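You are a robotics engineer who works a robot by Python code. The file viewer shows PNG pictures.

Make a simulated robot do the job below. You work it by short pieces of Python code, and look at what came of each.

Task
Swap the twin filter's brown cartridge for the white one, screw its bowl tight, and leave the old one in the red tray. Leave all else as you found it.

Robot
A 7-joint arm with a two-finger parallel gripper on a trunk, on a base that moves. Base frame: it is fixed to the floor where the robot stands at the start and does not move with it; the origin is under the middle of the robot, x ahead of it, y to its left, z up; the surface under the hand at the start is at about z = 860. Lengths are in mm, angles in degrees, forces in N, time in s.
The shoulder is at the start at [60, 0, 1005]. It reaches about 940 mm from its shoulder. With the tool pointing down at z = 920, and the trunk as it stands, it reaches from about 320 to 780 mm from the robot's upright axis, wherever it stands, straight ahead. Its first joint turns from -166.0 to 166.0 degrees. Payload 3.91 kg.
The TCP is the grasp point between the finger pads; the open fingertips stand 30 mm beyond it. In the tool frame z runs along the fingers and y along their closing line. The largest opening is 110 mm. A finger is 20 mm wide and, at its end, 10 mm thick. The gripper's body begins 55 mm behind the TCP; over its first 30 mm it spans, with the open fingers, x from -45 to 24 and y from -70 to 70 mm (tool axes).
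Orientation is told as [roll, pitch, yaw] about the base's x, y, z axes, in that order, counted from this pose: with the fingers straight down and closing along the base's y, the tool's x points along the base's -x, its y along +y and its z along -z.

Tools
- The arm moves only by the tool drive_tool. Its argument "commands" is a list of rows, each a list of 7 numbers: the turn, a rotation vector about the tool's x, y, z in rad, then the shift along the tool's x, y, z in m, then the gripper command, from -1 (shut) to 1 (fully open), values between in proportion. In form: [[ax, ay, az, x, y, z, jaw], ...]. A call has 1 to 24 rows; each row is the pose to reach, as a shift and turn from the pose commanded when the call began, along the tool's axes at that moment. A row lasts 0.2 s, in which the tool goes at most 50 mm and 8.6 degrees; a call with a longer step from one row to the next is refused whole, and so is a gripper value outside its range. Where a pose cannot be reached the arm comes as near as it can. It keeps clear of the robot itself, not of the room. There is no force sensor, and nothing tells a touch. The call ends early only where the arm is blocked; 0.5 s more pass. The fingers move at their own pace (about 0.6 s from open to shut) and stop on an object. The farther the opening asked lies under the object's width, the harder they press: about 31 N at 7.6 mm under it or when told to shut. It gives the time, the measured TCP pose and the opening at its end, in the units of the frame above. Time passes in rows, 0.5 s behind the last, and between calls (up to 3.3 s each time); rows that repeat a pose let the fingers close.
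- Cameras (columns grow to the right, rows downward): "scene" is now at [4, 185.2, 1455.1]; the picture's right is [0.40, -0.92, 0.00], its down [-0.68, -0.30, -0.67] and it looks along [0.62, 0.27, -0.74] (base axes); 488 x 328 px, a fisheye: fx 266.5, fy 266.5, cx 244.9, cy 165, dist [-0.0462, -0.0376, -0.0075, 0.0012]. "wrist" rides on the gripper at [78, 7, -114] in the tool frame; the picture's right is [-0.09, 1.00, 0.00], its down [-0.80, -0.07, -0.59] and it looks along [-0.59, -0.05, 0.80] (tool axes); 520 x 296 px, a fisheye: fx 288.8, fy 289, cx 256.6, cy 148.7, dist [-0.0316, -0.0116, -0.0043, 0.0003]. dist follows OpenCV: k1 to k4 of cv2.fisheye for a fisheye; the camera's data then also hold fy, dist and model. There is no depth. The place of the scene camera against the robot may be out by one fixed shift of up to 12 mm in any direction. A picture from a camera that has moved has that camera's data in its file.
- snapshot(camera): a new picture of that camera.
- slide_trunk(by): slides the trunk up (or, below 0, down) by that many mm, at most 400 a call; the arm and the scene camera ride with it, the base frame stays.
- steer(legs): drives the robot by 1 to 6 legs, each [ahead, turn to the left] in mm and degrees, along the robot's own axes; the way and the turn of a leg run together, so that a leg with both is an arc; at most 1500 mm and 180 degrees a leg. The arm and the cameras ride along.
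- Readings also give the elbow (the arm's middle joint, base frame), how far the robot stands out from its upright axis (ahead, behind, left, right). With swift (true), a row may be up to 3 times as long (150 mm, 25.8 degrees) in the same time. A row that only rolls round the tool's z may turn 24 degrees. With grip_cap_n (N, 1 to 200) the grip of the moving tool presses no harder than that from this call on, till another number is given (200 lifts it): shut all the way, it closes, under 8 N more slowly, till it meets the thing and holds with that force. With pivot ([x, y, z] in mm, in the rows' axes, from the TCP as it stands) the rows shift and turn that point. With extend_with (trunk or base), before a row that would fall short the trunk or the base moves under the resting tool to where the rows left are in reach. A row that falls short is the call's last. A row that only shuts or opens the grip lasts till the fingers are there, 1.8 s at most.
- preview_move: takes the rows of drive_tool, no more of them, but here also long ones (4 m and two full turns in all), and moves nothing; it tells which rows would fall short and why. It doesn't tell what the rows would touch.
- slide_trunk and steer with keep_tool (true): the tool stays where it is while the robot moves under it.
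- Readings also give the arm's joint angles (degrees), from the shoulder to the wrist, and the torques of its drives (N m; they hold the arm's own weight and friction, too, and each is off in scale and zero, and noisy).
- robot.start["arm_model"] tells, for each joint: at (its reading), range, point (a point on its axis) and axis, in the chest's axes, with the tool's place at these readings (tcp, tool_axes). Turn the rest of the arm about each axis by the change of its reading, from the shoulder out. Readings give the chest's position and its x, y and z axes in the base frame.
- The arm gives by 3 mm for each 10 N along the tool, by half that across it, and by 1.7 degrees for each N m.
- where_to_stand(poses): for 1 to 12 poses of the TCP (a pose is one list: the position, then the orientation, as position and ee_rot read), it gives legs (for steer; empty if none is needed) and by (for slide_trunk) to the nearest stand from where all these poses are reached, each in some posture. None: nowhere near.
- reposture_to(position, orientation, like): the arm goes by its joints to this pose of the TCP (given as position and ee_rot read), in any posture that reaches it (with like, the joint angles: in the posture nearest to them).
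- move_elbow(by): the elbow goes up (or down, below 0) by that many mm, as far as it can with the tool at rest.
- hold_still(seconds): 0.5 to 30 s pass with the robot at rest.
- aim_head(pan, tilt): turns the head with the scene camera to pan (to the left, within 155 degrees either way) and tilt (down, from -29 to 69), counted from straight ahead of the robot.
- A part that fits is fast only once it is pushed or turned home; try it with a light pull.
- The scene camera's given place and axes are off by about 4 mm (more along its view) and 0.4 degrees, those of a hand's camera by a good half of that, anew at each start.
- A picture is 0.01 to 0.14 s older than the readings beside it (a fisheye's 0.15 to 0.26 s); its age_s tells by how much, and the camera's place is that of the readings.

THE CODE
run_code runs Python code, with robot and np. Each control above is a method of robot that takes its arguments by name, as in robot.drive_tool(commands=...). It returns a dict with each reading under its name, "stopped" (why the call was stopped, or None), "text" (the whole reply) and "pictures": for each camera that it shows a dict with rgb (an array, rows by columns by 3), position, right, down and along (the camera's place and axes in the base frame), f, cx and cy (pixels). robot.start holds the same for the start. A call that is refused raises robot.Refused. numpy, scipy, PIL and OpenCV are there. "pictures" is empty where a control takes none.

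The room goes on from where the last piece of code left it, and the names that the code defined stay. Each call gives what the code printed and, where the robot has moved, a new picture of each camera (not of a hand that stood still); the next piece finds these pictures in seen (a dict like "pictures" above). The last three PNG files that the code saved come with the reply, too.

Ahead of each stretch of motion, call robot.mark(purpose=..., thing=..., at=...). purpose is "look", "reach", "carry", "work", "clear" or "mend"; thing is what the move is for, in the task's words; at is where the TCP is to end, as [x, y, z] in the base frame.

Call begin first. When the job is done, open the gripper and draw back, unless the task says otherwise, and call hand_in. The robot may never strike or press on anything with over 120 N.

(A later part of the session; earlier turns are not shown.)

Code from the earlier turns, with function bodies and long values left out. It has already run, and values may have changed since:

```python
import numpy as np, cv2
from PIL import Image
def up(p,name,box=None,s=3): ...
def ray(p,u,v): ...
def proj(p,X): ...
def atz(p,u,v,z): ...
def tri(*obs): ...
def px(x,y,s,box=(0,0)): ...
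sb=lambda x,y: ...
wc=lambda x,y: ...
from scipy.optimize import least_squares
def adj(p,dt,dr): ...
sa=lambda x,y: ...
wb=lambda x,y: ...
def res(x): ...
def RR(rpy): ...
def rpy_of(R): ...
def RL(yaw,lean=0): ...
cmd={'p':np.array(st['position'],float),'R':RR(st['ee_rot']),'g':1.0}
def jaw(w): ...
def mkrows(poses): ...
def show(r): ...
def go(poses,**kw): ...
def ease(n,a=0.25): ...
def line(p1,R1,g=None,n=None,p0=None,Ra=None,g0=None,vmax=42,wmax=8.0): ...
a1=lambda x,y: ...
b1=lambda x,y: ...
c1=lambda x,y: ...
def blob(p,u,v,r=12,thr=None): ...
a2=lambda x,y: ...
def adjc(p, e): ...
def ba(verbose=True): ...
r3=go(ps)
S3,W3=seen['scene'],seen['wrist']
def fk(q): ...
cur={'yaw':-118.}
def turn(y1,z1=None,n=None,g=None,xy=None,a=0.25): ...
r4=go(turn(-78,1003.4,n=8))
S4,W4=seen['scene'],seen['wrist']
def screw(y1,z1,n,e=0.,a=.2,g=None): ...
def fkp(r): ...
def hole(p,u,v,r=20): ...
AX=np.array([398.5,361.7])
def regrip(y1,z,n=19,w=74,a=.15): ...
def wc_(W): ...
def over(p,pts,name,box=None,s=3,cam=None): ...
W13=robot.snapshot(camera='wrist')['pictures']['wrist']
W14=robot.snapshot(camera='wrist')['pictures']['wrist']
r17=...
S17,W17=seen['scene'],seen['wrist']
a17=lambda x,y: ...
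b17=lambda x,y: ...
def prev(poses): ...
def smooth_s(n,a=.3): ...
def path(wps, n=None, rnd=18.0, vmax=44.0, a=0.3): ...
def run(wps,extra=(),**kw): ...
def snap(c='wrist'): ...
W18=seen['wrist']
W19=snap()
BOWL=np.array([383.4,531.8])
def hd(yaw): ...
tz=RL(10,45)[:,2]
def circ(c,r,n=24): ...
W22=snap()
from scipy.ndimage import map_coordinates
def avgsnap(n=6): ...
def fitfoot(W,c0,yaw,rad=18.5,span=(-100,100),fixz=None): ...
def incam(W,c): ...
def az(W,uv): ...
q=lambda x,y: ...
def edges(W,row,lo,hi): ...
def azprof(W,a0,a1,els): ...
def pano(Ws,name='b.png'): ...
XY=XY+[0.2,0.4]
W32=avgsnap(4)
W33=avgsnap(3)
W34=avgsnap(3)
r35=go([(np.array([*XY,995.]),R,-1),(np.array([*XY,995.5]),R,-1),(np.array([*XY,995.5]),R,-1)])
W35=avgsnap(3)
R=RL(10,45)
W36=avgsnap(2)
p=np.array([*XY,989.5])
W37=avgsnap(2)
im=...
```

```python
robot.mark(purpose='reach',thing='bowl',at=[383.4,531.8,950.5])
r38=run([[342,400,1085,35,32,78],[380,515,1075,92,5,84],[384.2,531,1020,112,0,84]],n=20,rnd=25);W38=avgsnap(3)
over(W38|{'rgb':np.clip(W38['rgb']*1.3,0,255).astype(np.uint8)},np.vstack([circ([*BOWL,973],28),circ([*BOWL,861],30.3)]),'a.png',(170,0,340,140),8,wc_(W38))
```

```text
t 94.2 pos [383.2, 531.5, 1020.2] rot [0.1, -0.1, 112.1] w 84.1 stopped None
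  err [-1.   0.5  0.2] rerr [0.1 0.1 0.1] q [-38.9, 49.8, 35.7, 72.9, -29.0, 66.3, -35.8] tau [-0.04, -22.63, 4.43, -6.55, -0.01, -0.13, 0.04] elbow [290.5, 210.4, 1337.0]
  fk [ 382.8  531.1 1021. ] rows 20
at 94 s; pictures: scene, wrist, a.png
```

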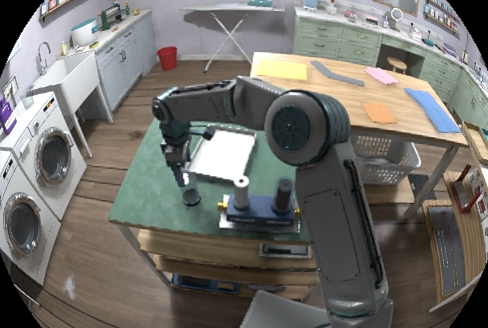

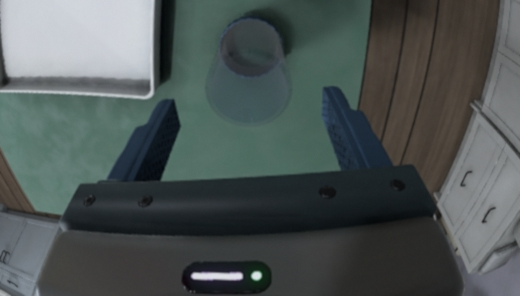

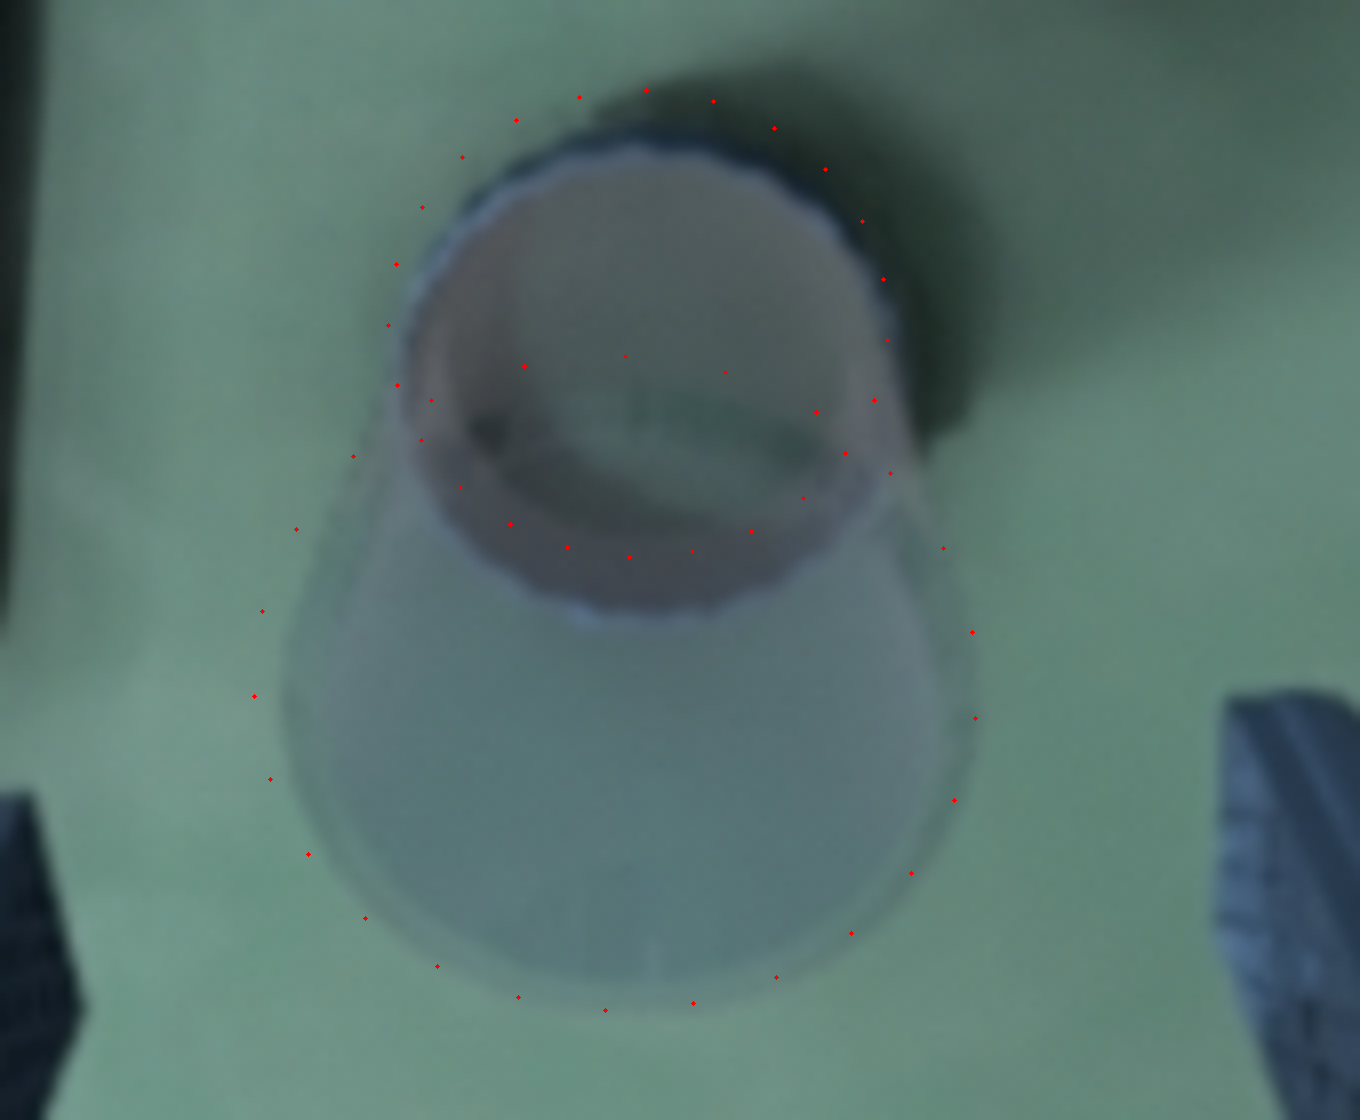

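```python
def ringfit(W,uv,z):
    P=np.array([atz(wc_(W),u,v,z)[:2] for u,v in uv]);s=least_squares(lambda c:np.linalg.norm(P-c[:2],axis=1)-c[2],[*P.mean(0),29]);return s.x.round(1),np.abs(s.fun).max().round(1)
uv17=[a17(*p) for p in[(482,226),(478,680),(236,440),(730,440),(320,275),(650,280),(300,610),(665,600)]]
uv38=[px(*p,8,(170,0)) for p in[(650,150),(640,618),(397,380),(900,380),(475,215),(828,215),(465,545),(825,550)]]
tcp17=np.array(W17['position'])-RR(r17['ee_rot'])@[78,7,-114];print(tcp17)
for d in(68,72,76,80): print(d,ringfit(W17,uv17,1143.3-d),ringfit(W38,uv38,950.5-d))
uvt=[px(*p,8,(170,0)) for p in[(282,700),(978,690),(630,1020),(385,925),(880,915)]]
for z in(968,972,976): print(z,ringfit(W38,uvt,z))
```

```text
[ 398.08452124  362.67121582 1143.42842372]
68 (array([397.1, 362. ,  28.5]), np.float64(0.5)) (array([381.4, 532.8,  28.4]), np.float64(0.3))
72 (array([398.4, 363. ,  29.1]), np.float64(0.5)) (array([381.1, 533.9,  28.9]), np.float64(0.3))
76 (array([399.7, 363.9,  29.7]), np.float64(0.5)) (array([380.8, 535.1,  29.3]), np.float64(0.3))
80 (array([401. , 364.9,  30.3]), np.float64(0.5)) (array([380.5, 536.2,  29.8]), np.float64(0.3))
968 (array([381.3, 535.3,  27.8]), np.float64(0.4))
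972 (array([381.8, 533.5,  27.2]), np.float64(0.4))
976 (array([382.2, 531.8,  26.5]), np.float64(0.4))
at 94 s; pictures: none, as the robot has not moved
```

```python
r39=run([[382.4,533.3,950.2,128,0,72]],n=6,extra=[-1]);W39=avgsnap(2)
im=np.hstack([np.array(Image.fromarray(np.clip(W['rgb']*1.3,0,255).astype(np.uint8)).crop((190,15,310,135)).resize((720,720),Image.BICUBIC)) for W in (W17,W39)]);Image.fromarray(im).save('a.png')
```

```text
t 96.7 pos [382.1, 535.1, 950.3] rot [0.0, 0.2, 128.0] w 57.6 stopped None
  err [-0.3  1.8  0.1] rerr [-0.2 -0.1  0. ] q [-38.8, 55.7, 36.1, 75.0, -34.5, 60.2, -48.0] tau [-0.28, -23.47, 4.79, -6.22, 0.05, -0.11, 0.05] elbow [304.2, 223.3, 1300.8]
  fk [382.  533.7 951.4] rows 7
at 97 s; pictures: scene, wrist, a.png
```

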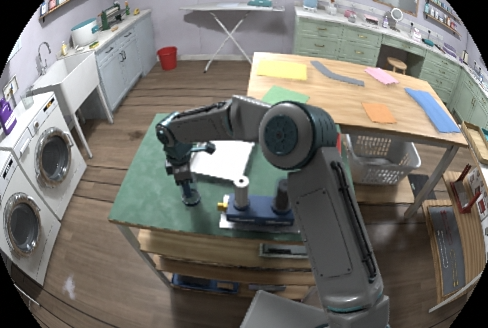

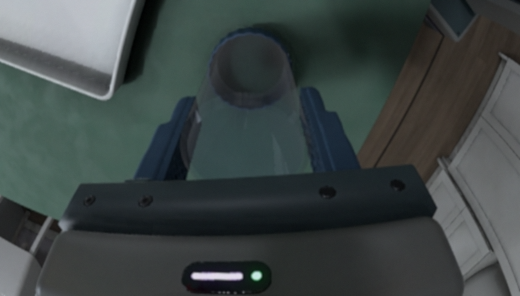

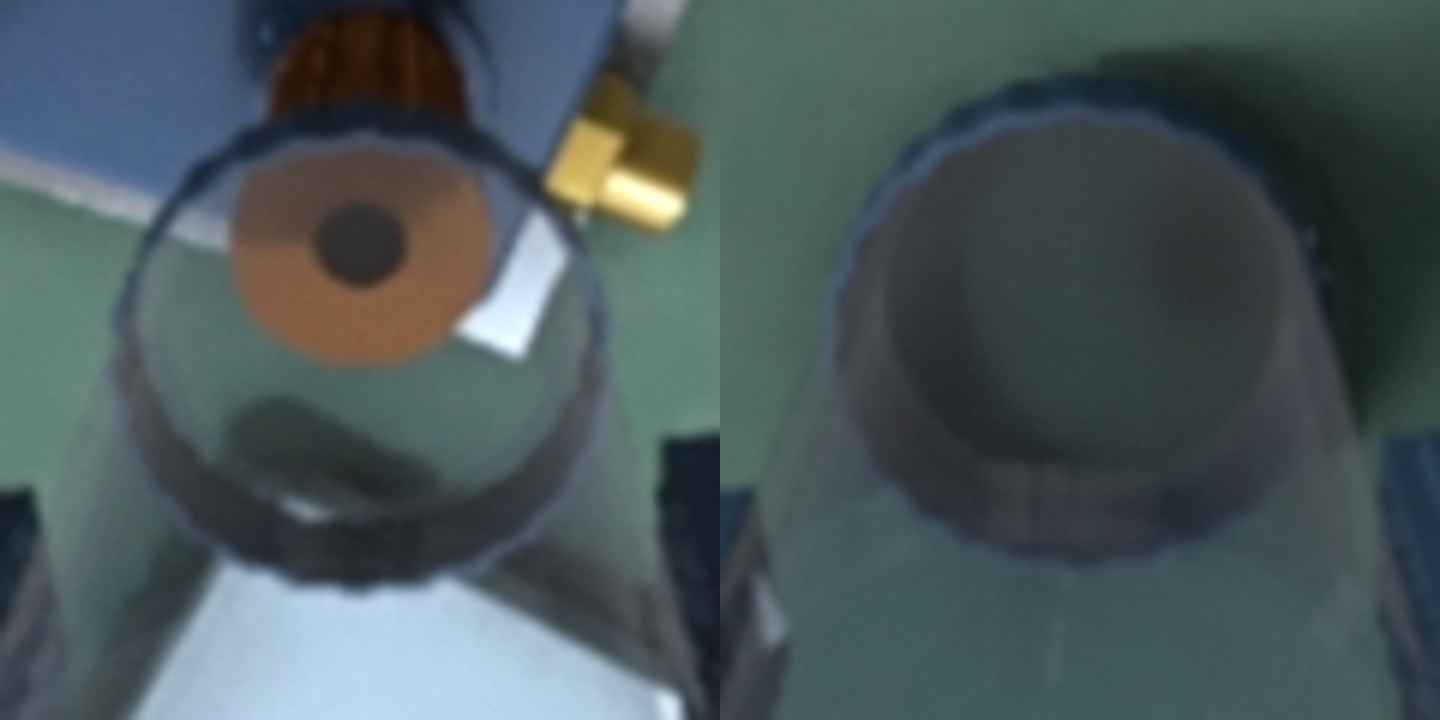

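```python
W39=avgsnap(12)
def enh(W,box,s):
    a=W['rgb'].astype(float)[box[1]:box[3],box[0]:box[2]];lo,hi=np.percentile(a,2),np.percentile(a,90)
    return np.array(Image.fromarray(np.clip((a-lo)/(hi-lo)*235,0,255).astype(np.uint8)).resize((int(a.shape[1]*s),int(a.shape[0]*s)),Image.BICUBIC))
b=(170,15,325,185)
Image.fromarray(np.vstack([np.hstack([enh(W,b,4) for W in (W14,W18)]),np.hstack([enh(W,b,4) for W in (W19,W39)])])).save('a.png')
S39=snap('scene');up(S39,'b.png',(160,140,260,230),10)
print(W39['position'],np.array(W39['position'])-RR(r39['ee_rot'])@[78,7,-114],np.array(W38['position'])-RR(r38['ee_rot'])@[78,7,-114])
```

```text
[ 423.4  471.  1064.3] [381.13976556 536.46051817 950.02842372] [ 381.4810294   534.11220109 1020.2242656 ]
at 97 s; pictures: a.png, b.png
```

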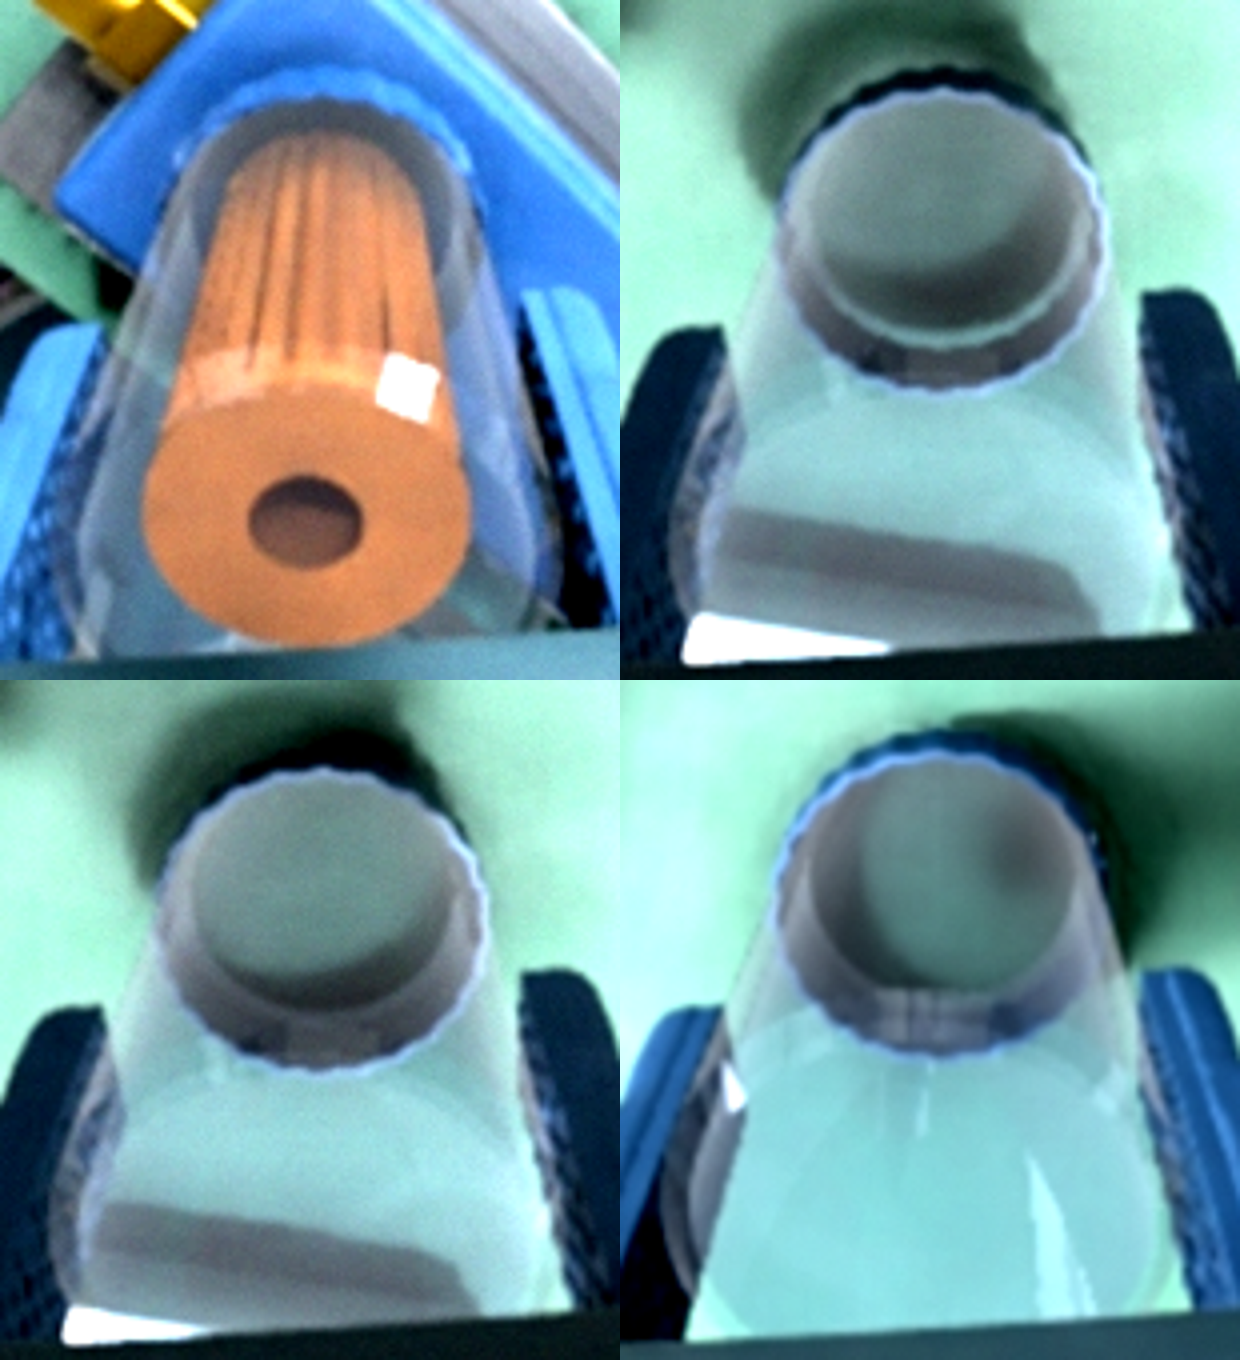

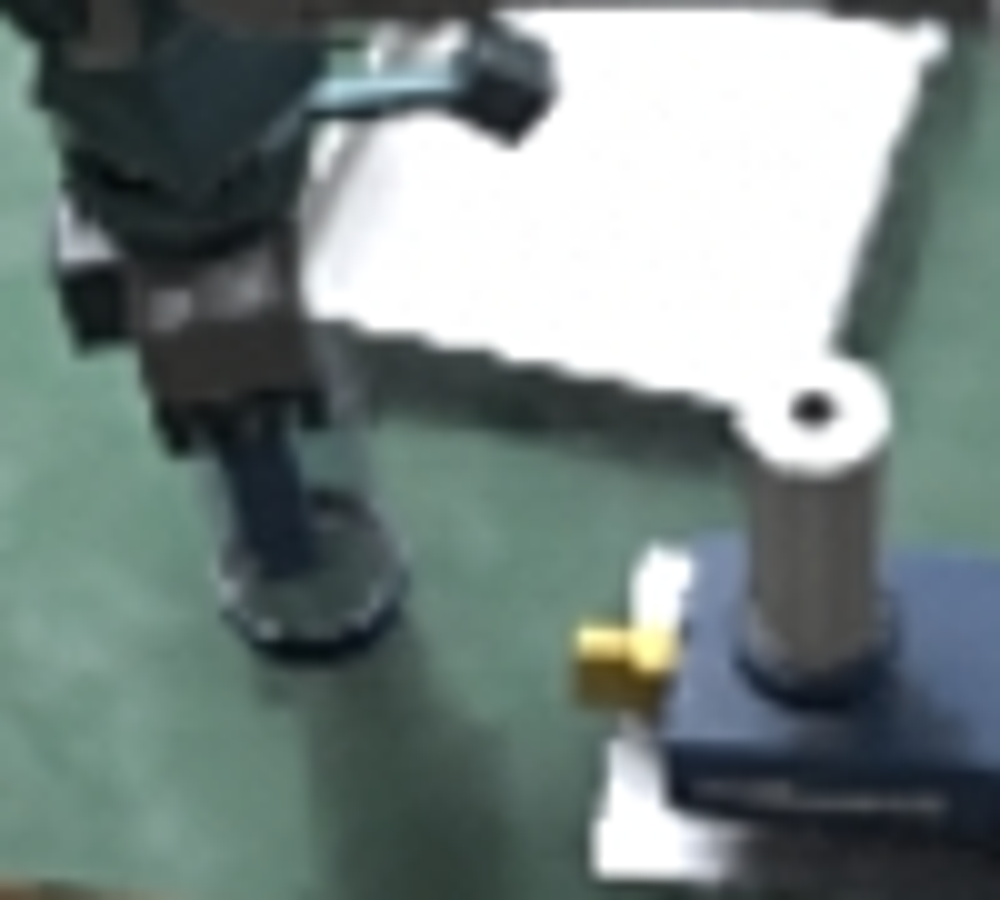

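```python
E=3.0;Y0=232
T=AX+E*hd(Y0)[:2]+[0.8,-0.7]
wp=[[383,528,1085,152,0],[388,470,1140,182,0],[T[0],T[1]+10,1142,222,0],[*T,1122,Y0,0]]
ps,e=path(wp,n=22,rnd=20,a=.2)
print(robot.preview_move(commands=mkrows(ps))['text'])
for p,Rr,g in ps: print(p.round(0),round(float(np.linalg.norm(p[:2]-AX))),round(p[2]-90))
robot.mark(purpose='carry',thing='bowl over the white cartridge',at=[float(T[0]),float(T[1]),1013])
```

```text
every row is in reach
[382. 533. 952.] 172 862
[382. 533. 960.] 172 870
[383. 532. 980.] 171 890
[ 383.  531. 1009.] 170 919
[ 383.  530. 1042.] 169 952
[ 383.  527. 1072.] 166 982
[ 384.  520. 1091.] 159 1001
[ 385.  509. 1103.] 148 1013
[ 386.  497. 1114.] 136 1024
[ 387.  486. 1125.] 125 1035
[ 388.  474. 1135.] 113 1045
[ 389.  460. 1140.] 99 1050
[ 390.  446. 1140.] 84 1050
[ 392.  431. 1141.] 69 1051
[ 393.  415. 1141.] 54 1051
[ 394.  400. 1141.] 39 1051
[ 396.  385. 1142.] 24 1052
[ 397.  372. 1140.] 10 1050
[ 397.  364. 1132.] 3 1042
[ 397.  360. 1126.] 2 1036
[ 397.  359. 1122.] 3 1032
[ 397.  359. 1122.] 3 1032
at 97 s; pictures: scene, wrist
```

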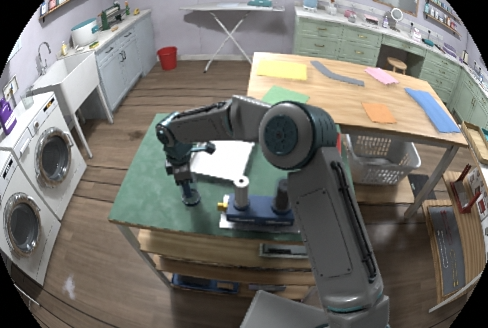

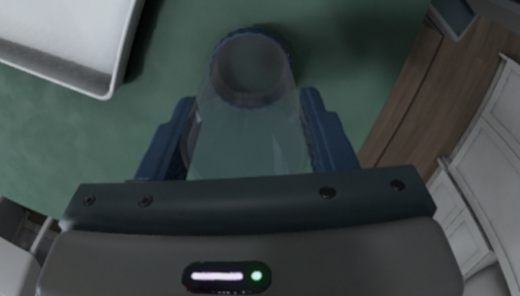

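```python
r40=run(wp,n=22,rnd=20,a=.2);W40=avgsnap(4)
Image.fromarray(enh(W40,(185,0,315,130),9)).save('a.png')
S40=snap('scene');up(S40,'b.png',(200,130,310,240),9)
print(np.array(W40['position'])-RR(r40['ee_rot'])@[78,7,-114],r40['text'].split('\n')[7])
```

```text
t 101.5 pos [397.4, 358.5, 1122.0] rot [-0.2, -0.3, -128.1] w 57.6 stopped None
  err [-0.1 -0.1  0. ] rerr [-0.1  0.3 -0.1] q [1.6, 37.9, 71.0, 97.9, -37.5, 72.3, -153.9] tau [-0.23, -14.69, 6.06, -6.6, 0.08, -0.02, 0.11] elbow [303.9, 28.7, 1407.5]
  fk [ 396.6  357.9 1122.9] rows 22
[ 395.88197402  358.21505633 1123.23509661] joints allow a turn about the tool's z of: [360.0, -40.0]
at 101 s; pictures: scene, wrist, a.png, b.png
```

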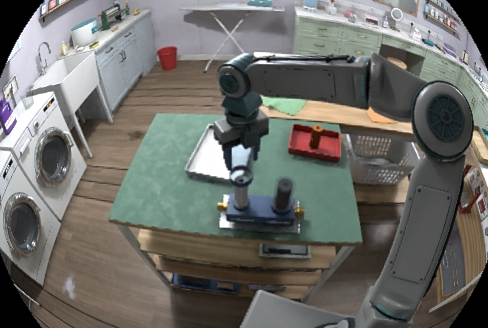

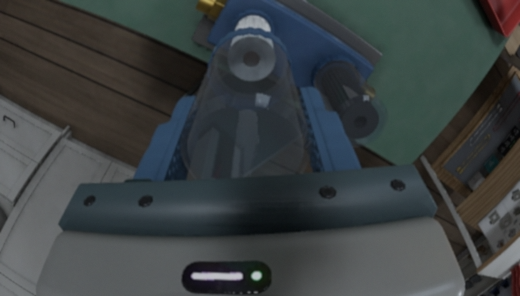

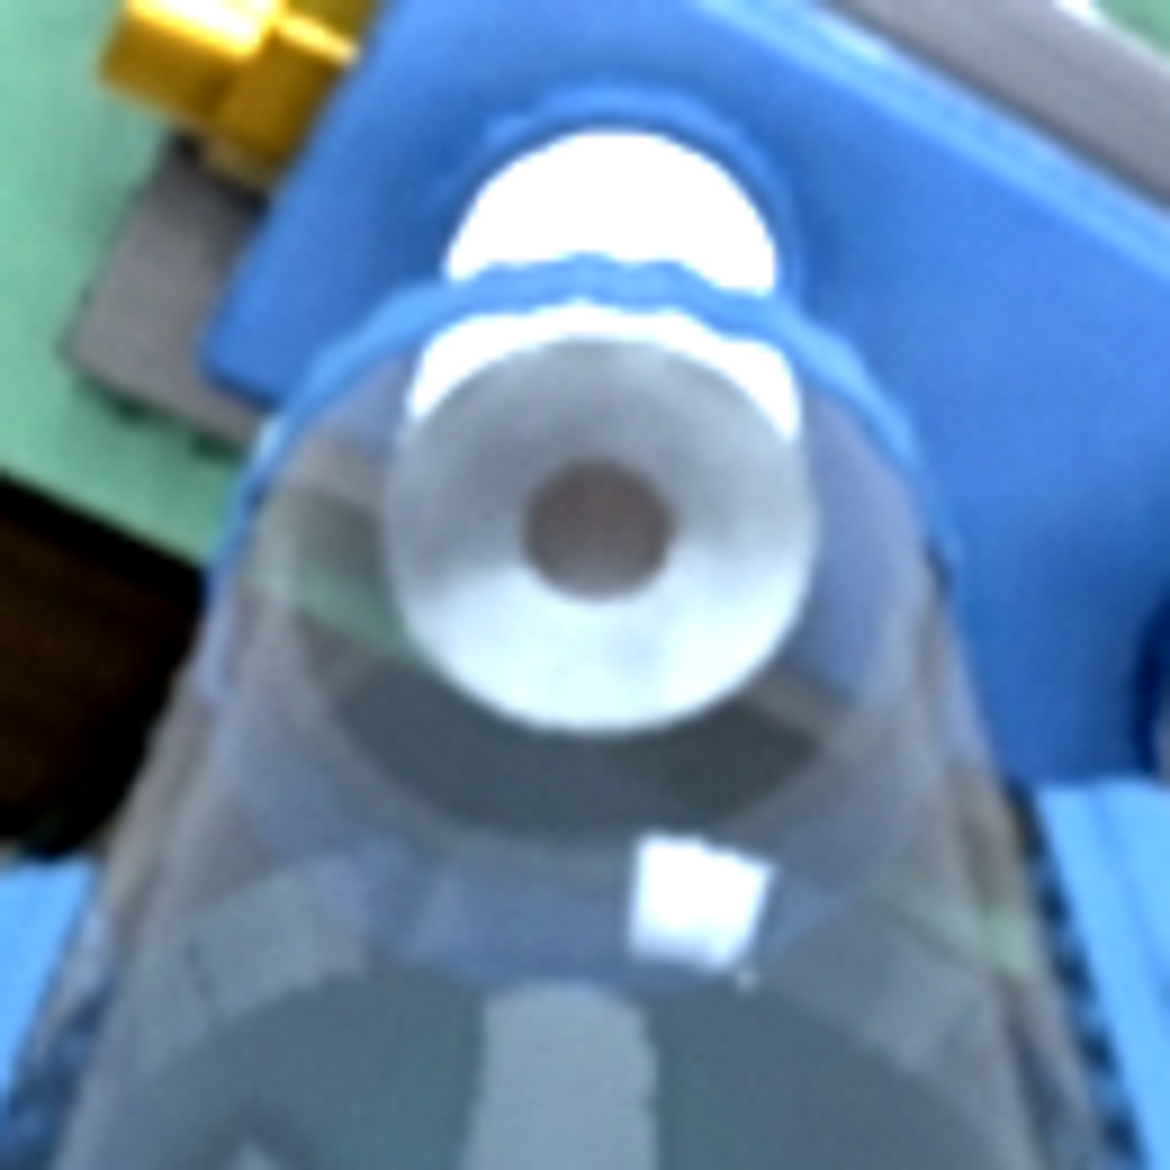

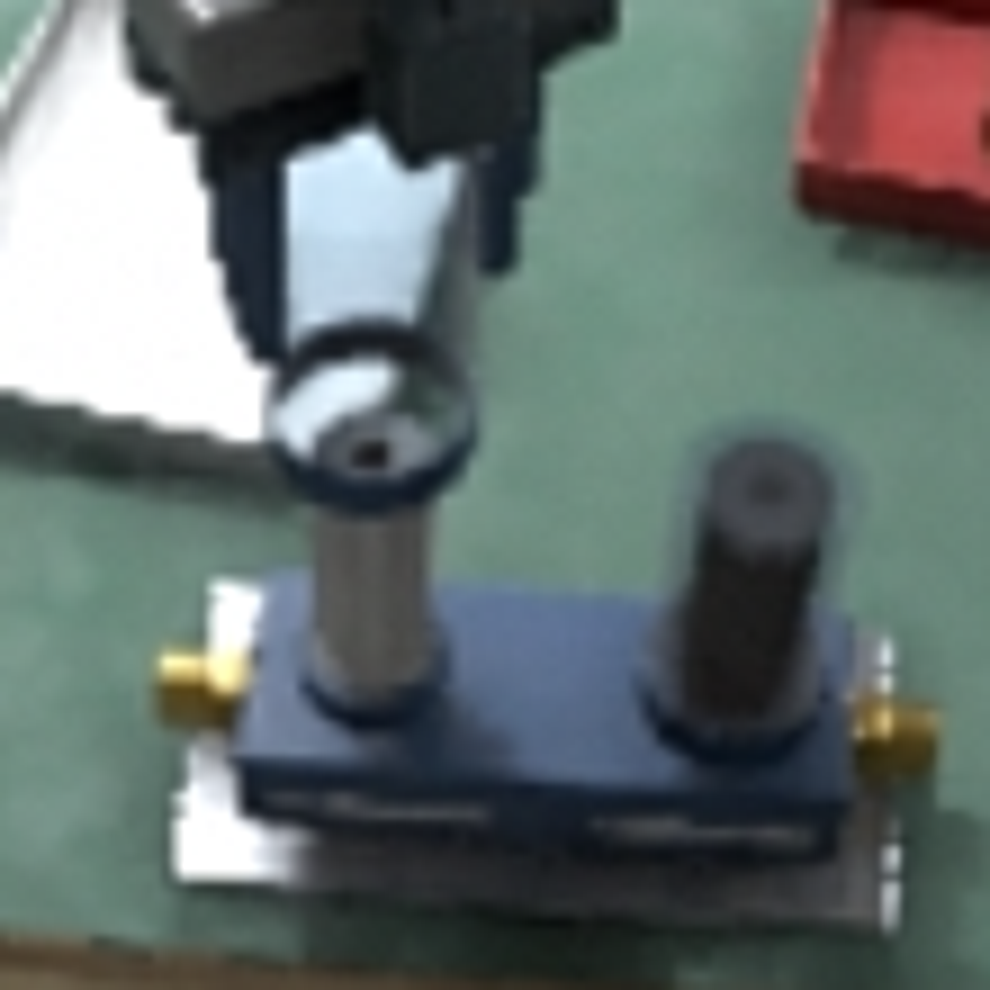

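```python
uv39=[px(a-620,b-680,4,(170,15)) for a,b in[(935,751),(935,1060),(778,910),(1108,895),(830,790),(1050,790),(830,1020),(1050,1020)]]
rc=ringfit(W40,uv39,1122.5-72);wt=atz(wc_(W40),*px(599,530,9,(185,0)),1021);print(rc,wt)
rb=ringfit(W40,[px(*p,9,(185,0)) for p in[(590,258),(420,290),(330,350),(760,288),(850,350),(590,848),(420,800),(760,795)]],1122.5-89);print(rb)
d=wt[:2]-rc[0][:2];print(d)
T=T+np.clip(d*0.8,-2,2)
r41=run([[*T,1027,Y0,0]],n=9);W41=avgsnap(4)
Image.fromarray(np.hstack([enh(W,(170,10,325,185),4.5) for W in (W13,W41)])).save('a.png')
print(hole(W13,246,145),np.array(W41['position'])-RR(r41['ee_rot'])@[78,7,-114],atz(wc_(W41),246,135,1021))
```

```text
(array([397.8, 359.8,  29.1]), np.float64(0.6)) [ 398.50592576  360.00366731 1021.        ]
(array([399.4, 361.9,  27. ]), np.float64(1.2))
[0.70592576 0.20366731]
t 103.6 pos [396.0, 360.4, 1027.2] rot [-0.2, -0.2, -128.2] w 57.6 stopped None
  err [-2.   1.6  0.2] rerr [-0.   0.3 -0.2] q [-2.5, 44.0, 63.5, 104.4, -44.9, 61.5, -148.5] tau [-0.31, -16.45, 6.72, -5.29, -0.03, -0.13, 0.13] elbow [336.0, 45.5, 1374.5]
  fk [ 396.6  359.5 1026.8] rows 9
(246.18325805664062, 145.1383819580078, 23.152400970458984, 28.738201141357422) [ 396.40472327  361.36580361 1026.79809427] [ 393.004041    357.98602818 1021.        ]
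at 104 s; pictures: scene, wrist, a.png
```

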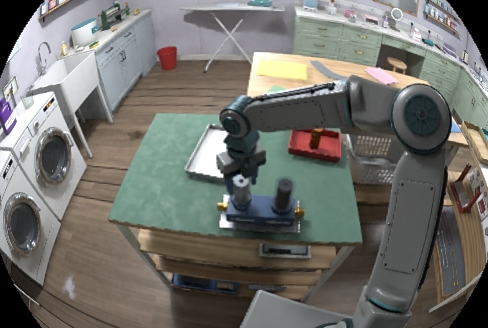

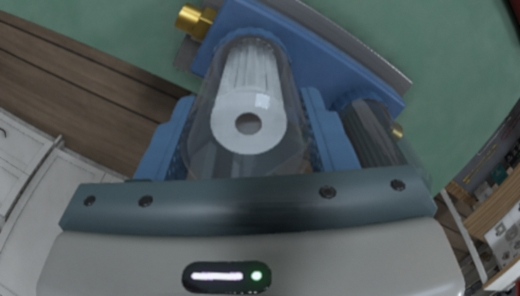

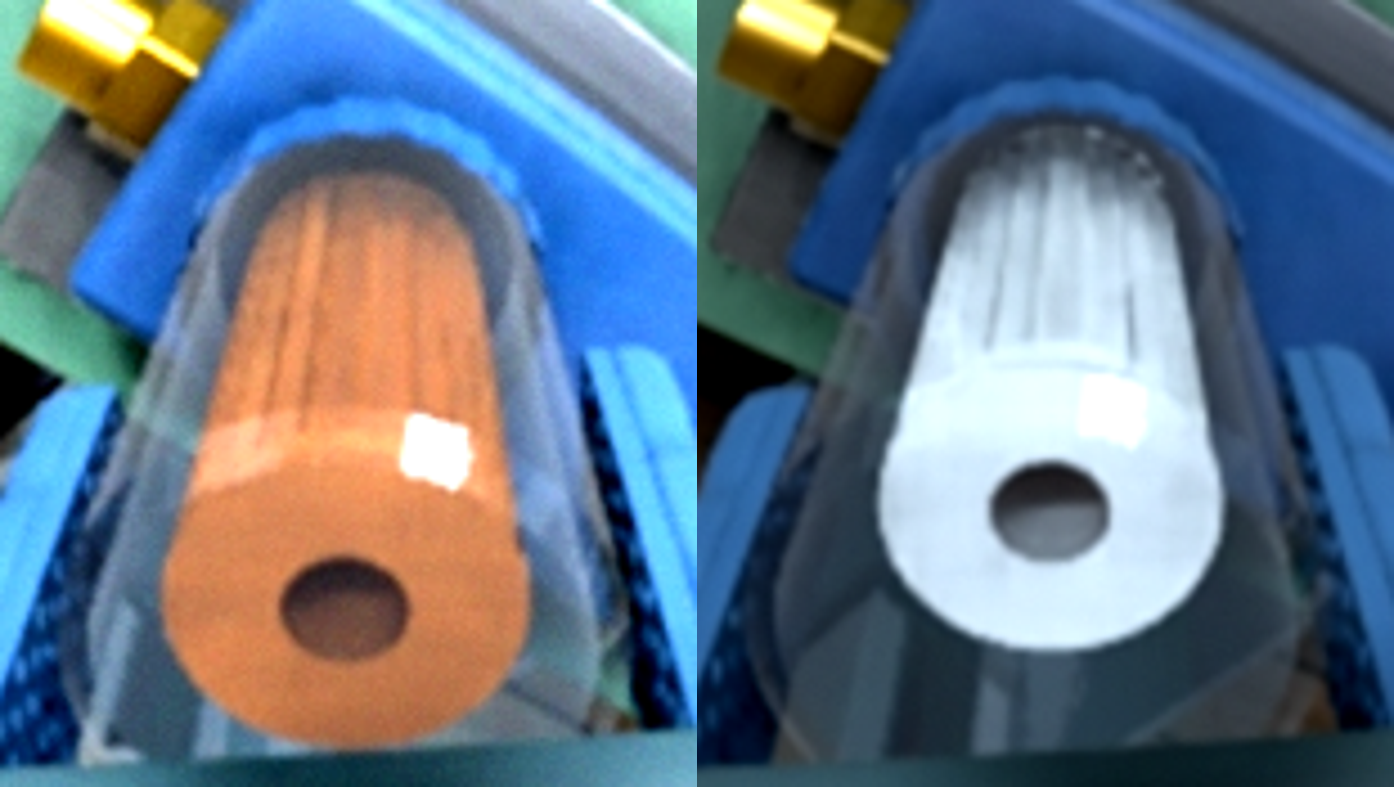

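```python
h=hole(W41,248,123.2,r=18);print(h)
rc=ringfit(W41,uv39,1027-72);wt=atz(wc_(W41),h[0],h[1],1021);print(rc,wt,wt[:2]-rc[0][:2])
rc13=ringfit(W13,uv17,1013.2-72);h=hole(W13,246,145);bt=atz(wc_(W13),h[0],h[1],1021);print('on thread before',rc13,bt,bt[:2]-rc13[0][:2])
q=lambda a,b:px(a,b,4.5,(170,10))
print('bFL',atz(wc_(W13),*q(70,283),912.6),atz(wc_(W41),*q(785-697.5,265),912.6))
print('pFL',atz(wc_(W13),*q(-2,245),870.7),atz(wc_(W41),*q(705-697.5,250),870.7))
```

```text
(247.99856567382812, 123.43821716308594, 22.404552459716797, 26.628690719604492)
(array([398.8, 362.9,  29. ]), np.float64(0.6)) [ 398.49082054  362.26264022 1021.        ] [-0.30917946 -0.63735978]
on thread before (array([397.7, 361.3,  28.9]), np.float64(0.5)) [ 397.14770107  360.50097046 1021.        ] [-0.55229893 -0.79902954]
bFL [350.42531854 386.02461129 912.6       ] [352.23115056 390.63146537 912.6       ]
pFL [325.15174382 395.87002252 870.7       ] [323.73562871 402.31896288 870.7       ]
at 104 s; pictures: none, as the robot has not moved
```

```python
robot.mark(purpose='work',thing='bowl: screw tight',at=[398.5,361.7,1004])
r42=run([[*T,1011,Y0,0]],n=6);W42=avgsnap(2);print(hole(W42,247,140,r=19),W42['position'])
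```

```text
t 105.1 pos [395.8, 359.4, 1013.6] rot [0.2, -0.3, -128.2] w 57.8 stopped None
  err [-2.2  0.6  2.6] rerr [-0.4  0.  -0.2] q [-3.2, 45.0, 62.2, 105.2, -46.2, 60.0, -147.5] tau [0.32, -16.8, 6.92, -6.3, -0.03, 0.77, -0.07] elbow [341.3, 49.9, 1372.2]
  fk [ 396.   358.1 1011.9] rows 6
(247.98377990722656, 137.11181640625, 23.50205421447754, 28.563390731811523) [ 449.4  417.  1124.6]
at 105 s; pictures: scene, wrist
```

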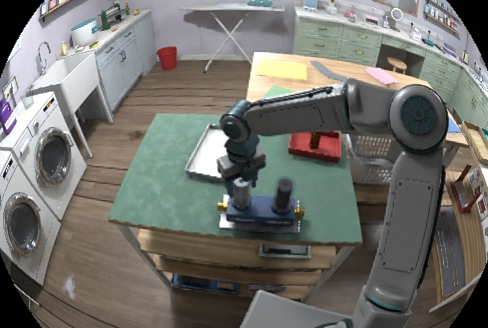

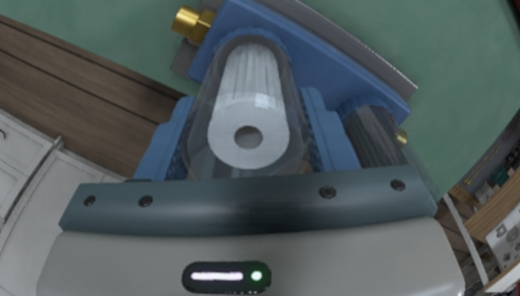

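```python
AXt=AX.copy();AX=np.array([399.6,360.9])
r43=go(screw(62,1008.0,13,e=3.0,a=.25));W43=avgsnap(2);tot2=170
print(fkp(r43),cmd['p'],W43['position'],hole(W43,247,140,r=19))
```

```text
t 108.1 pos [400.7, 365.1, 1010.3] rot [0.0, -0.3, 61.7] w 57.6 stopped None
  err [-0.3  1.6  2.3] rerr [ 0.3 -0.1 -0.3] q [-29.9, 30.7, 22.1, 104.3, -14.9, 47.6, -2.4] tau [-1.3, -14.64, 2.09, -4.12, 0.37, 0.4, 0.09] elbow [246.8, 126.0, 1423.6]
[ 400.5  363.5 1010.6] [ 401.00841469  363.54884278 1008.        ] [ 357.3  299.3 1123.7] (244.45018005371094, 141.47219848632812, 23.84046745300293, 29.19463348388672)
at 108 s; pictures: scene, wrist
```

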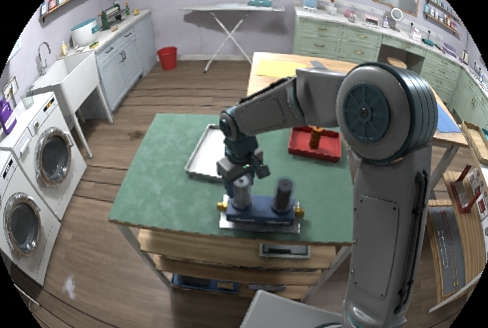

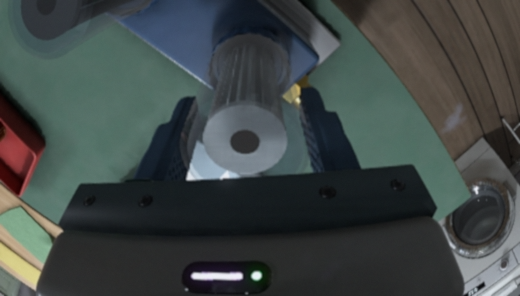

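```python
r44=go(screw(-114,1006.8,13,e=3.0,a=.25));W44=avgsnap(2);tot2+=176
print(fkp(r44),cmd['p'],W44['position'],hole(W44,247,142,r=19),r44['text'].split('\n')[7])
```

```text
t 111.1 pos [397.3, 359.4, 1009.6] rot [0.0, -0.4, -114.0] w 57.6 stopped None
  err [-1.1  1.2  2.8] rerr [-0.4  0.2  0. ] q [-61.6, 29.9, -19.2, 105.4, 12.7, 47.1, 150.0] tau [-0.84, -15.97, -1.15, -7.2, 0.57, -0.69, 0.13] elbow [177.4, 188.8, 1427.0]
[ 397.4  357.6 1009.2] [ 398.37979007  358.15936363 1006.8       ] [ 434.3  427.2 1122.5] (246.35269165039062, 142.16966247558594, 24.145410537719727, 30.107341766357422) joints allow a turn about the tool's z of: [60.0, -360.0]
at 111 s; pictures: scene, wrist
```

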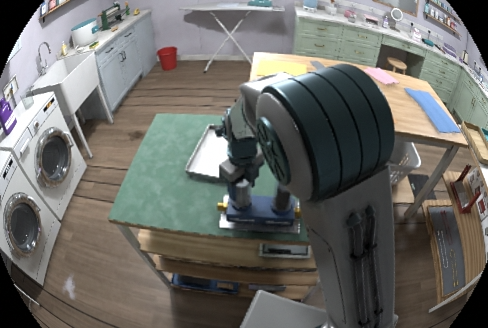

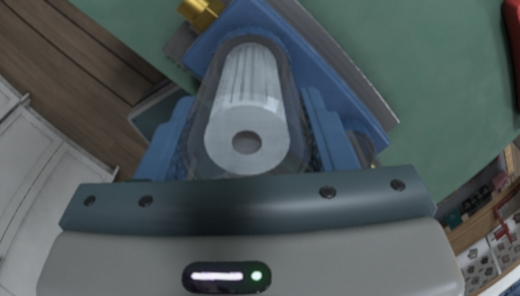

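```python
def regrip2(y1,z,n=19,w=74,a=.15):
    p0=cmd['p'].copy();p0[2]=z;p=np.array([*AX,z]);ps=[(p0,cmd['R'],cmd['g']),(p0,cmd['R'],jaw(w))]
    y0=cur['yaw']
    ps+=[(p0+(p-p0)*min(1,3*s),RL(y0+(y1-y0)*s),jaw(w)) for s in ease(n,a)]
    ps+=[(p,RL(y1),-1)]
    cur['yaw']=y1
    return ps
robot.mark(purpose='reach',thing='bowl: grip anew for the next turn',at=[398.5,361.7,1009])
r45=go(regrip2(242,1008.8));W45=avgsnap(2);print(fkp(r45),W45['position'],hole(W45,247,147,r=19))
robot.mark(purpose='work',thing='bowl: screw tight',at=[398.5,361.7,1006])
r46=go(screw(-118,1005.2,22,e=0,a=.18));W46=avgsnap(2);tot2+=360
print(fkp(r46),cmd['p'],W46['position'],hole(W46,247,151,r=20),tot2)
```

```text
t 116.8 pos [399.0, 361.9, 1008.8] rot [0.0, -0.1, -118.0] w 56.9 stopped None
  err [-0.6  1.   0. ] rerr [-0.1  0.  -0. ] q [-2.8, 46.8, 63.5, 104.8, -48.4, 60.9, -156.4] tau [-0.59, -16.49, 7.21, -4.75, 0.15, -0.18, 0.07] elbow [344.7, 47.9, 1365.3]
[ 398.7  361.6 1009. ] [ 440.9  426.9 1122.7] (247.2598876953125, 148.9481201171875, 23.288230895996094, 29.35592269897461)
t 121.6 pos [398.9, 361.9, 1006.9] rot [0.0, -0.1, -117.9] w 56.9 stopped None
  err [-0.7  1.   1.7] rerr [-0.1  0.   0.1] q [-62.3, 30.6, -19.9, 104.9, 13.6, 46.9, 153.4] tau [-1.12, -16.81, -1.32, -6.56, 0.29, -0.13, 0.13] elbow [173.5, 192.8, 1422.8]
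[ 398.4  362.2 1006.6] [ 399.6  360.9 1005.2] [ 440.5  428.2 1120. ] (247.19677734375, 152.87289428710938, 23.462270736694336, 29.9780330657959) 706
at 122 s; pictures: scene, wrist
```

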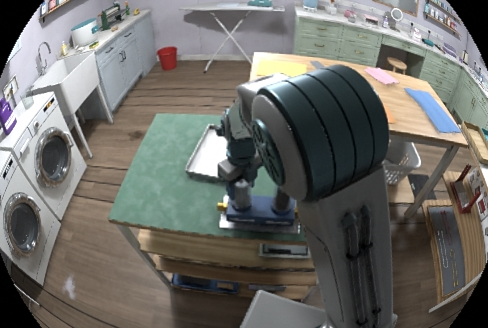

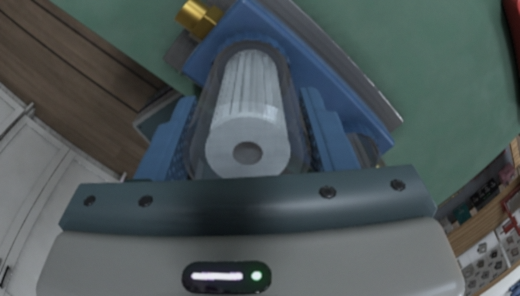

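```python
AX=np.array([399.4,360.9])
robot.mark(purpose='reach',thing='bowl: grip anew for the next turn',at=[398.5,361.7,1006])
r47=go(regrip2(250,1006.0,n=19));W47=avgsnap(2);print(fkp(r47),W47['position'],hole(W47,247,152,r=20))
robot.mark(purpose='work',thing='bowl: screw tight',at=[398.5,361.7,1003])
if not r47['stopped']:
    r48=go(screw(-70,1002.8,21,e=0,a=.22));W48=avgsnap(2);tot2+=320
    print(fkp(r48),cmd['p'],W48['position'],hole(W48,247,156,r=20),tot2,r48['text'].split('\n')[7])
```

```text
t 127.2 pos [398.9, 362.2, 1006.7] rot [0.3, 0.0, -110.1] w 57.4 stopped None
  err [-0.5  1.3  0.7] rerr [-0.1 -0.3 -0.1] q [-2.3, 48.0, 64.9, 105.0, -50.2, 61.6, -163.0] tau [-1.38, -15.92, 8.59, -3.65, 0.65, -0.56, 0.06] elbow [351.7, 45.2, 1358.8]
[ 397.9  362.9 1005.5] [ 431.5  433.5 1120.6] (247.3399658203125, 153.8707275390625, 23.588058471679688, 29.84161949157715)
t 131.7 pos [398.3, 361.9, 1003.0] rot [0.3, 0.0, -69.6] w 57.4 stopped None
  err [-1.1  1.   0.2] rerr [ 0.1 -0.3  0.4] q [-54.9, 29.7, -10.2, 105.2, 6.9, 45.5, 110.7] tau [0.76, -17.41, -2.02, -6.06, -0.09, -0.11, 0.07] elbow [193.4, 175.0, 1425.4]
[ 398.8  363.  1003.8] [ 399.4  360.9 1002.8] [ 376.9  437.6 1118.1] (247.19349670410156, 158.09864807128906, 23.539772033691406, 30.19045639038086) 1026 joints allow a turn about the tool's z of: [110.0, -340.0]
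at 132 s; pictures: scene, wrist
```

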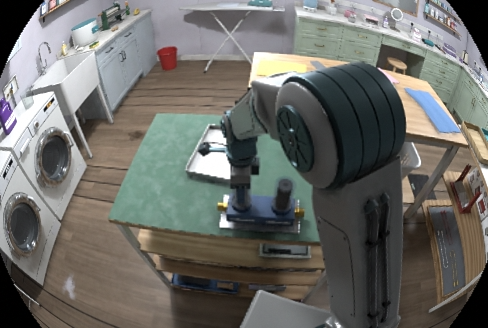

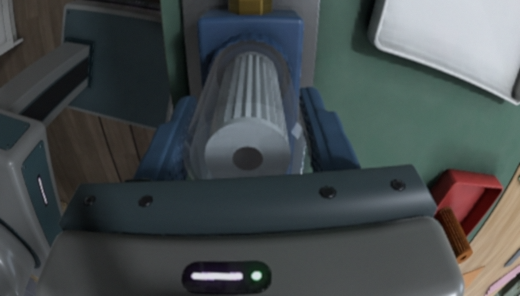

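```python
for y in (-110,-135,-158):
    dy=cur['yaw']-y
    r=go(screw(y,cmd['p'][2]-dy/120,5 if dy>30 else 4,e=0,a=.3));tot2+=dy
    W=avgsnap(2);print(tot2,fkp(r),hole(W,247,158,r=20)[:2])
    if r['stopped'] or abs(r['joint torques'][6]-0.07)>0.25: break
r49,W49=r,W;print(r['text'].split('\n')[7])
```

```text
t 133.0 pos [398.8, 361.9, 1002.6] rot [0.3, 0.0, -109.7] w 57.4 stopped None
  err [-0.6  1.   0.1] rerr [-0.1 -0.3  0.3] q [-61.1, 30.5, -18.2, 105.1, 12.3, 46.2, 146.4] tau [-0.77, -16.4, -1.06, -5.09, 0.32, 0.48, 0.28] elbow [178.1, 190.2, 1424.0]
1066 [ 399.4  362.9 1003.8] (247.2099609375, 157.94046020507812)
t 134.1 pos [399.6, 362.3, 1003.4] rot [0.0, 0.1, -133.8] w 57.5 stopped None
  err [0.2 1.4 1.1] rerr [ 0.1 -0.1  1.2] q [-66.4, 31.7, -25.4, 105.2, 18.0, 47.0, 165.7] tau [-1.31, -16.65, -1.34, -5.26, 0.74, 0.63, 0.79] elbow [169.8, 203.5, 1422.7]
1091 [ 397.9  362.1 1003.7] (246.58859252929688, 156.37828063964844)
joints allow a turn about the tool's z of: [40.0, -360.0]
at 134 s; pictures: scene, wrist
```

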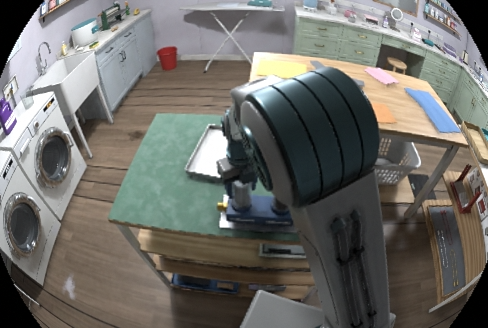

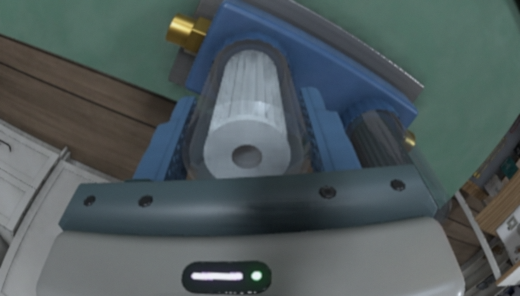

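```python
W49=avgsnap(10)
def enh2(W,box,s):
    a=W['rgb'].astype(float)[box[1]:box[3],box[0]:box[2]];lo,hi=np.percentile(a,1),np.percentile(a,85)
    return np.array(Image.fromarray(np.clip((a-lo)/(hi-lo)*235,0,255).astype(np.uint8)).resize((int(a.shape[1]*s),int(a.shape[0]*s)),Image.BICUBIC))
b=(200,22,305,72)
Image.fromarray(np.vstack([np.hstack([enh2(W,b,7) for W in P]) for P in ((W46,W47),(W48,W49),(W3,W4))])).save('a.png')
```

```text
at 134 s; pictures: a.png
```

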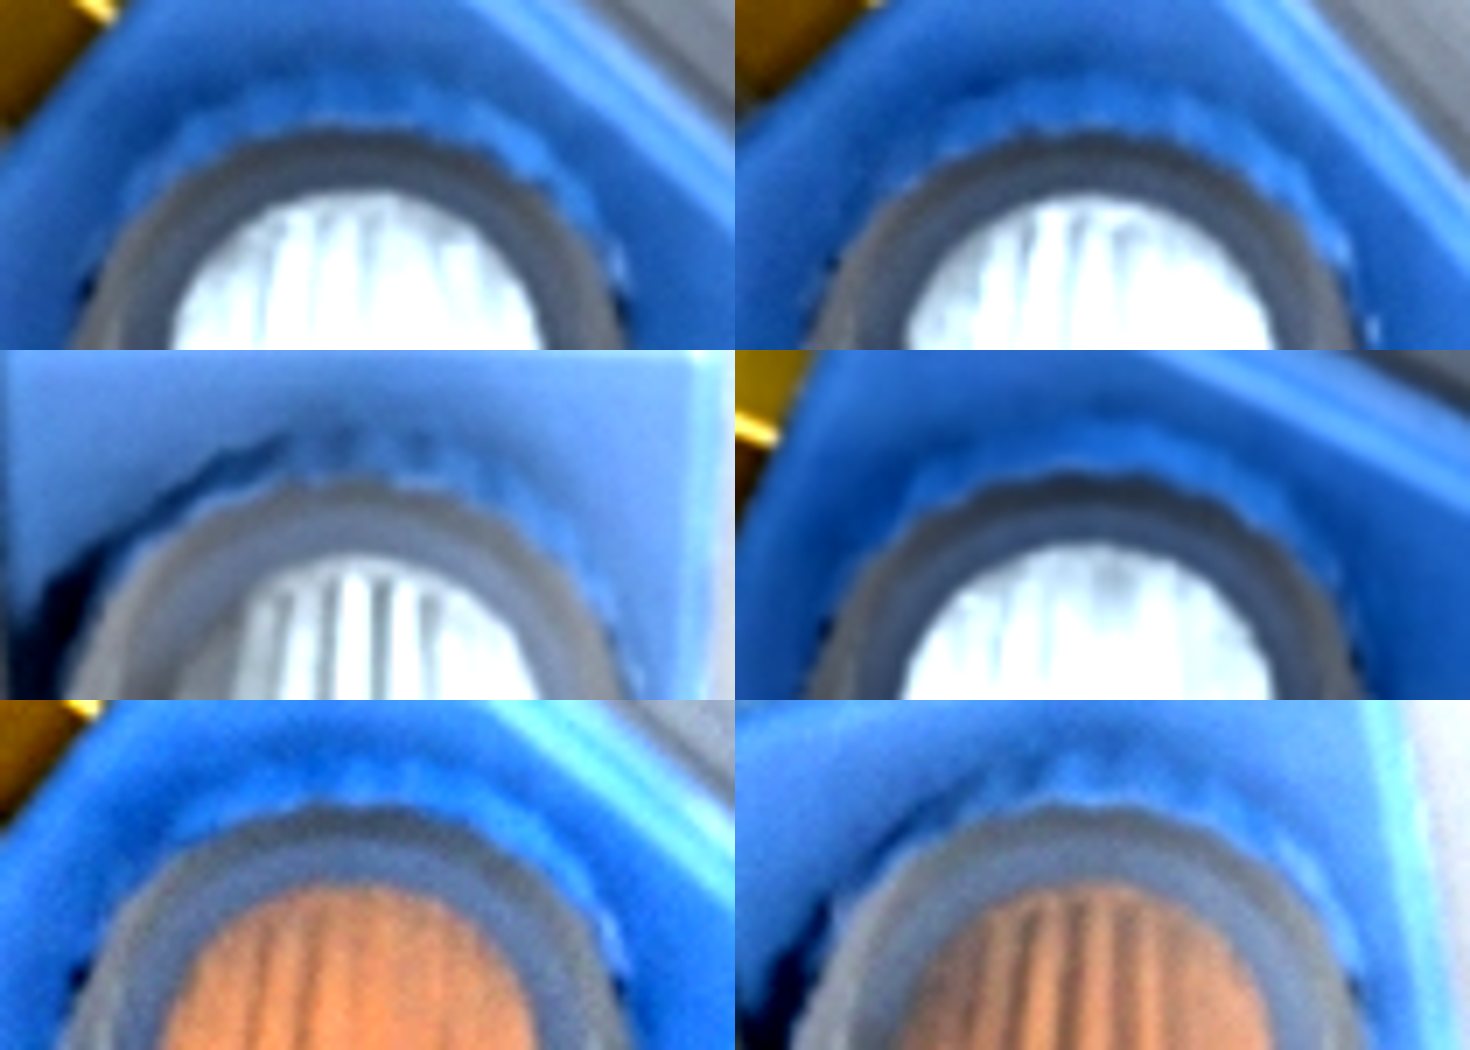

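```python
ps=screw(-145,cmd['p'][2]-0.1,3,e=0,a=.3);ps.append(ps[-1])
r50=go(ps);tot2+=10;W50=avgsnap(10);print(tot2,fkp(r50),hole(W50,247,157,r=20)[:2],r50['text'].split('\n')[7])
def unwrap(W,r,d=72,cen=(0,0)):
    cam=wc_(W);Rt=RR(r['ee_rot']);tcp=np.array(W['position'])-Rt@[78,7,-114]
    th=np.radians(np.arange(-75,75,.15));out=[]
    for rad in np.arange(36,24,-.08):
        P=tcp+np.stack([cen[0]+rad*np.cos(th),cen[1]+rad*np.sin(th),np.full_like(th,d)],1)@Rt.T
        uv=proj(cam,P);out.append(np.stack([map_coordinates(W['rgb'][:,:,k].astype(float),[uv[:,1],uv[:,0]],order=3) for k in range(3)],1))
    a=np.array(out);lo,hi=np.percentile(a,1),np.percentile(a,99);return np.clip((a-lo)/(hi-lo)*255,0,255).astype(np.uint8)
Image.fromarray(np.vstack([unwrap(W,r) for W,r in((W47,r47),(W48,r48),(W49,r49),(W50,r50),(W3,r3),(W4,r4))])).save('a.png')
```

```text
t 134.9 pos [399.6, 362.1, 1003.5] rot [0.0, 0.2, -142.4] w 56.4 stopped None
  err [0.2 1.2 1.3] rerr [ 0.1 -0.2  2.6] q [-72.6, 33.7, -34.0, 105.2, 24.5, 48.5, 169.0] tau [0.14, -16.71, -3.48, -5.83, 0.92, 0.15, 1.39] elbow [150.8, 222.3, 1413.1]
1101 [ 398.4  361.3 1003.5] (246.1128692626953, 156.2515411376953) joints allow a turn about the tool's z of: [30.0, -360.0]
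at 135 s; pictures: scene, wrist, a.png
```

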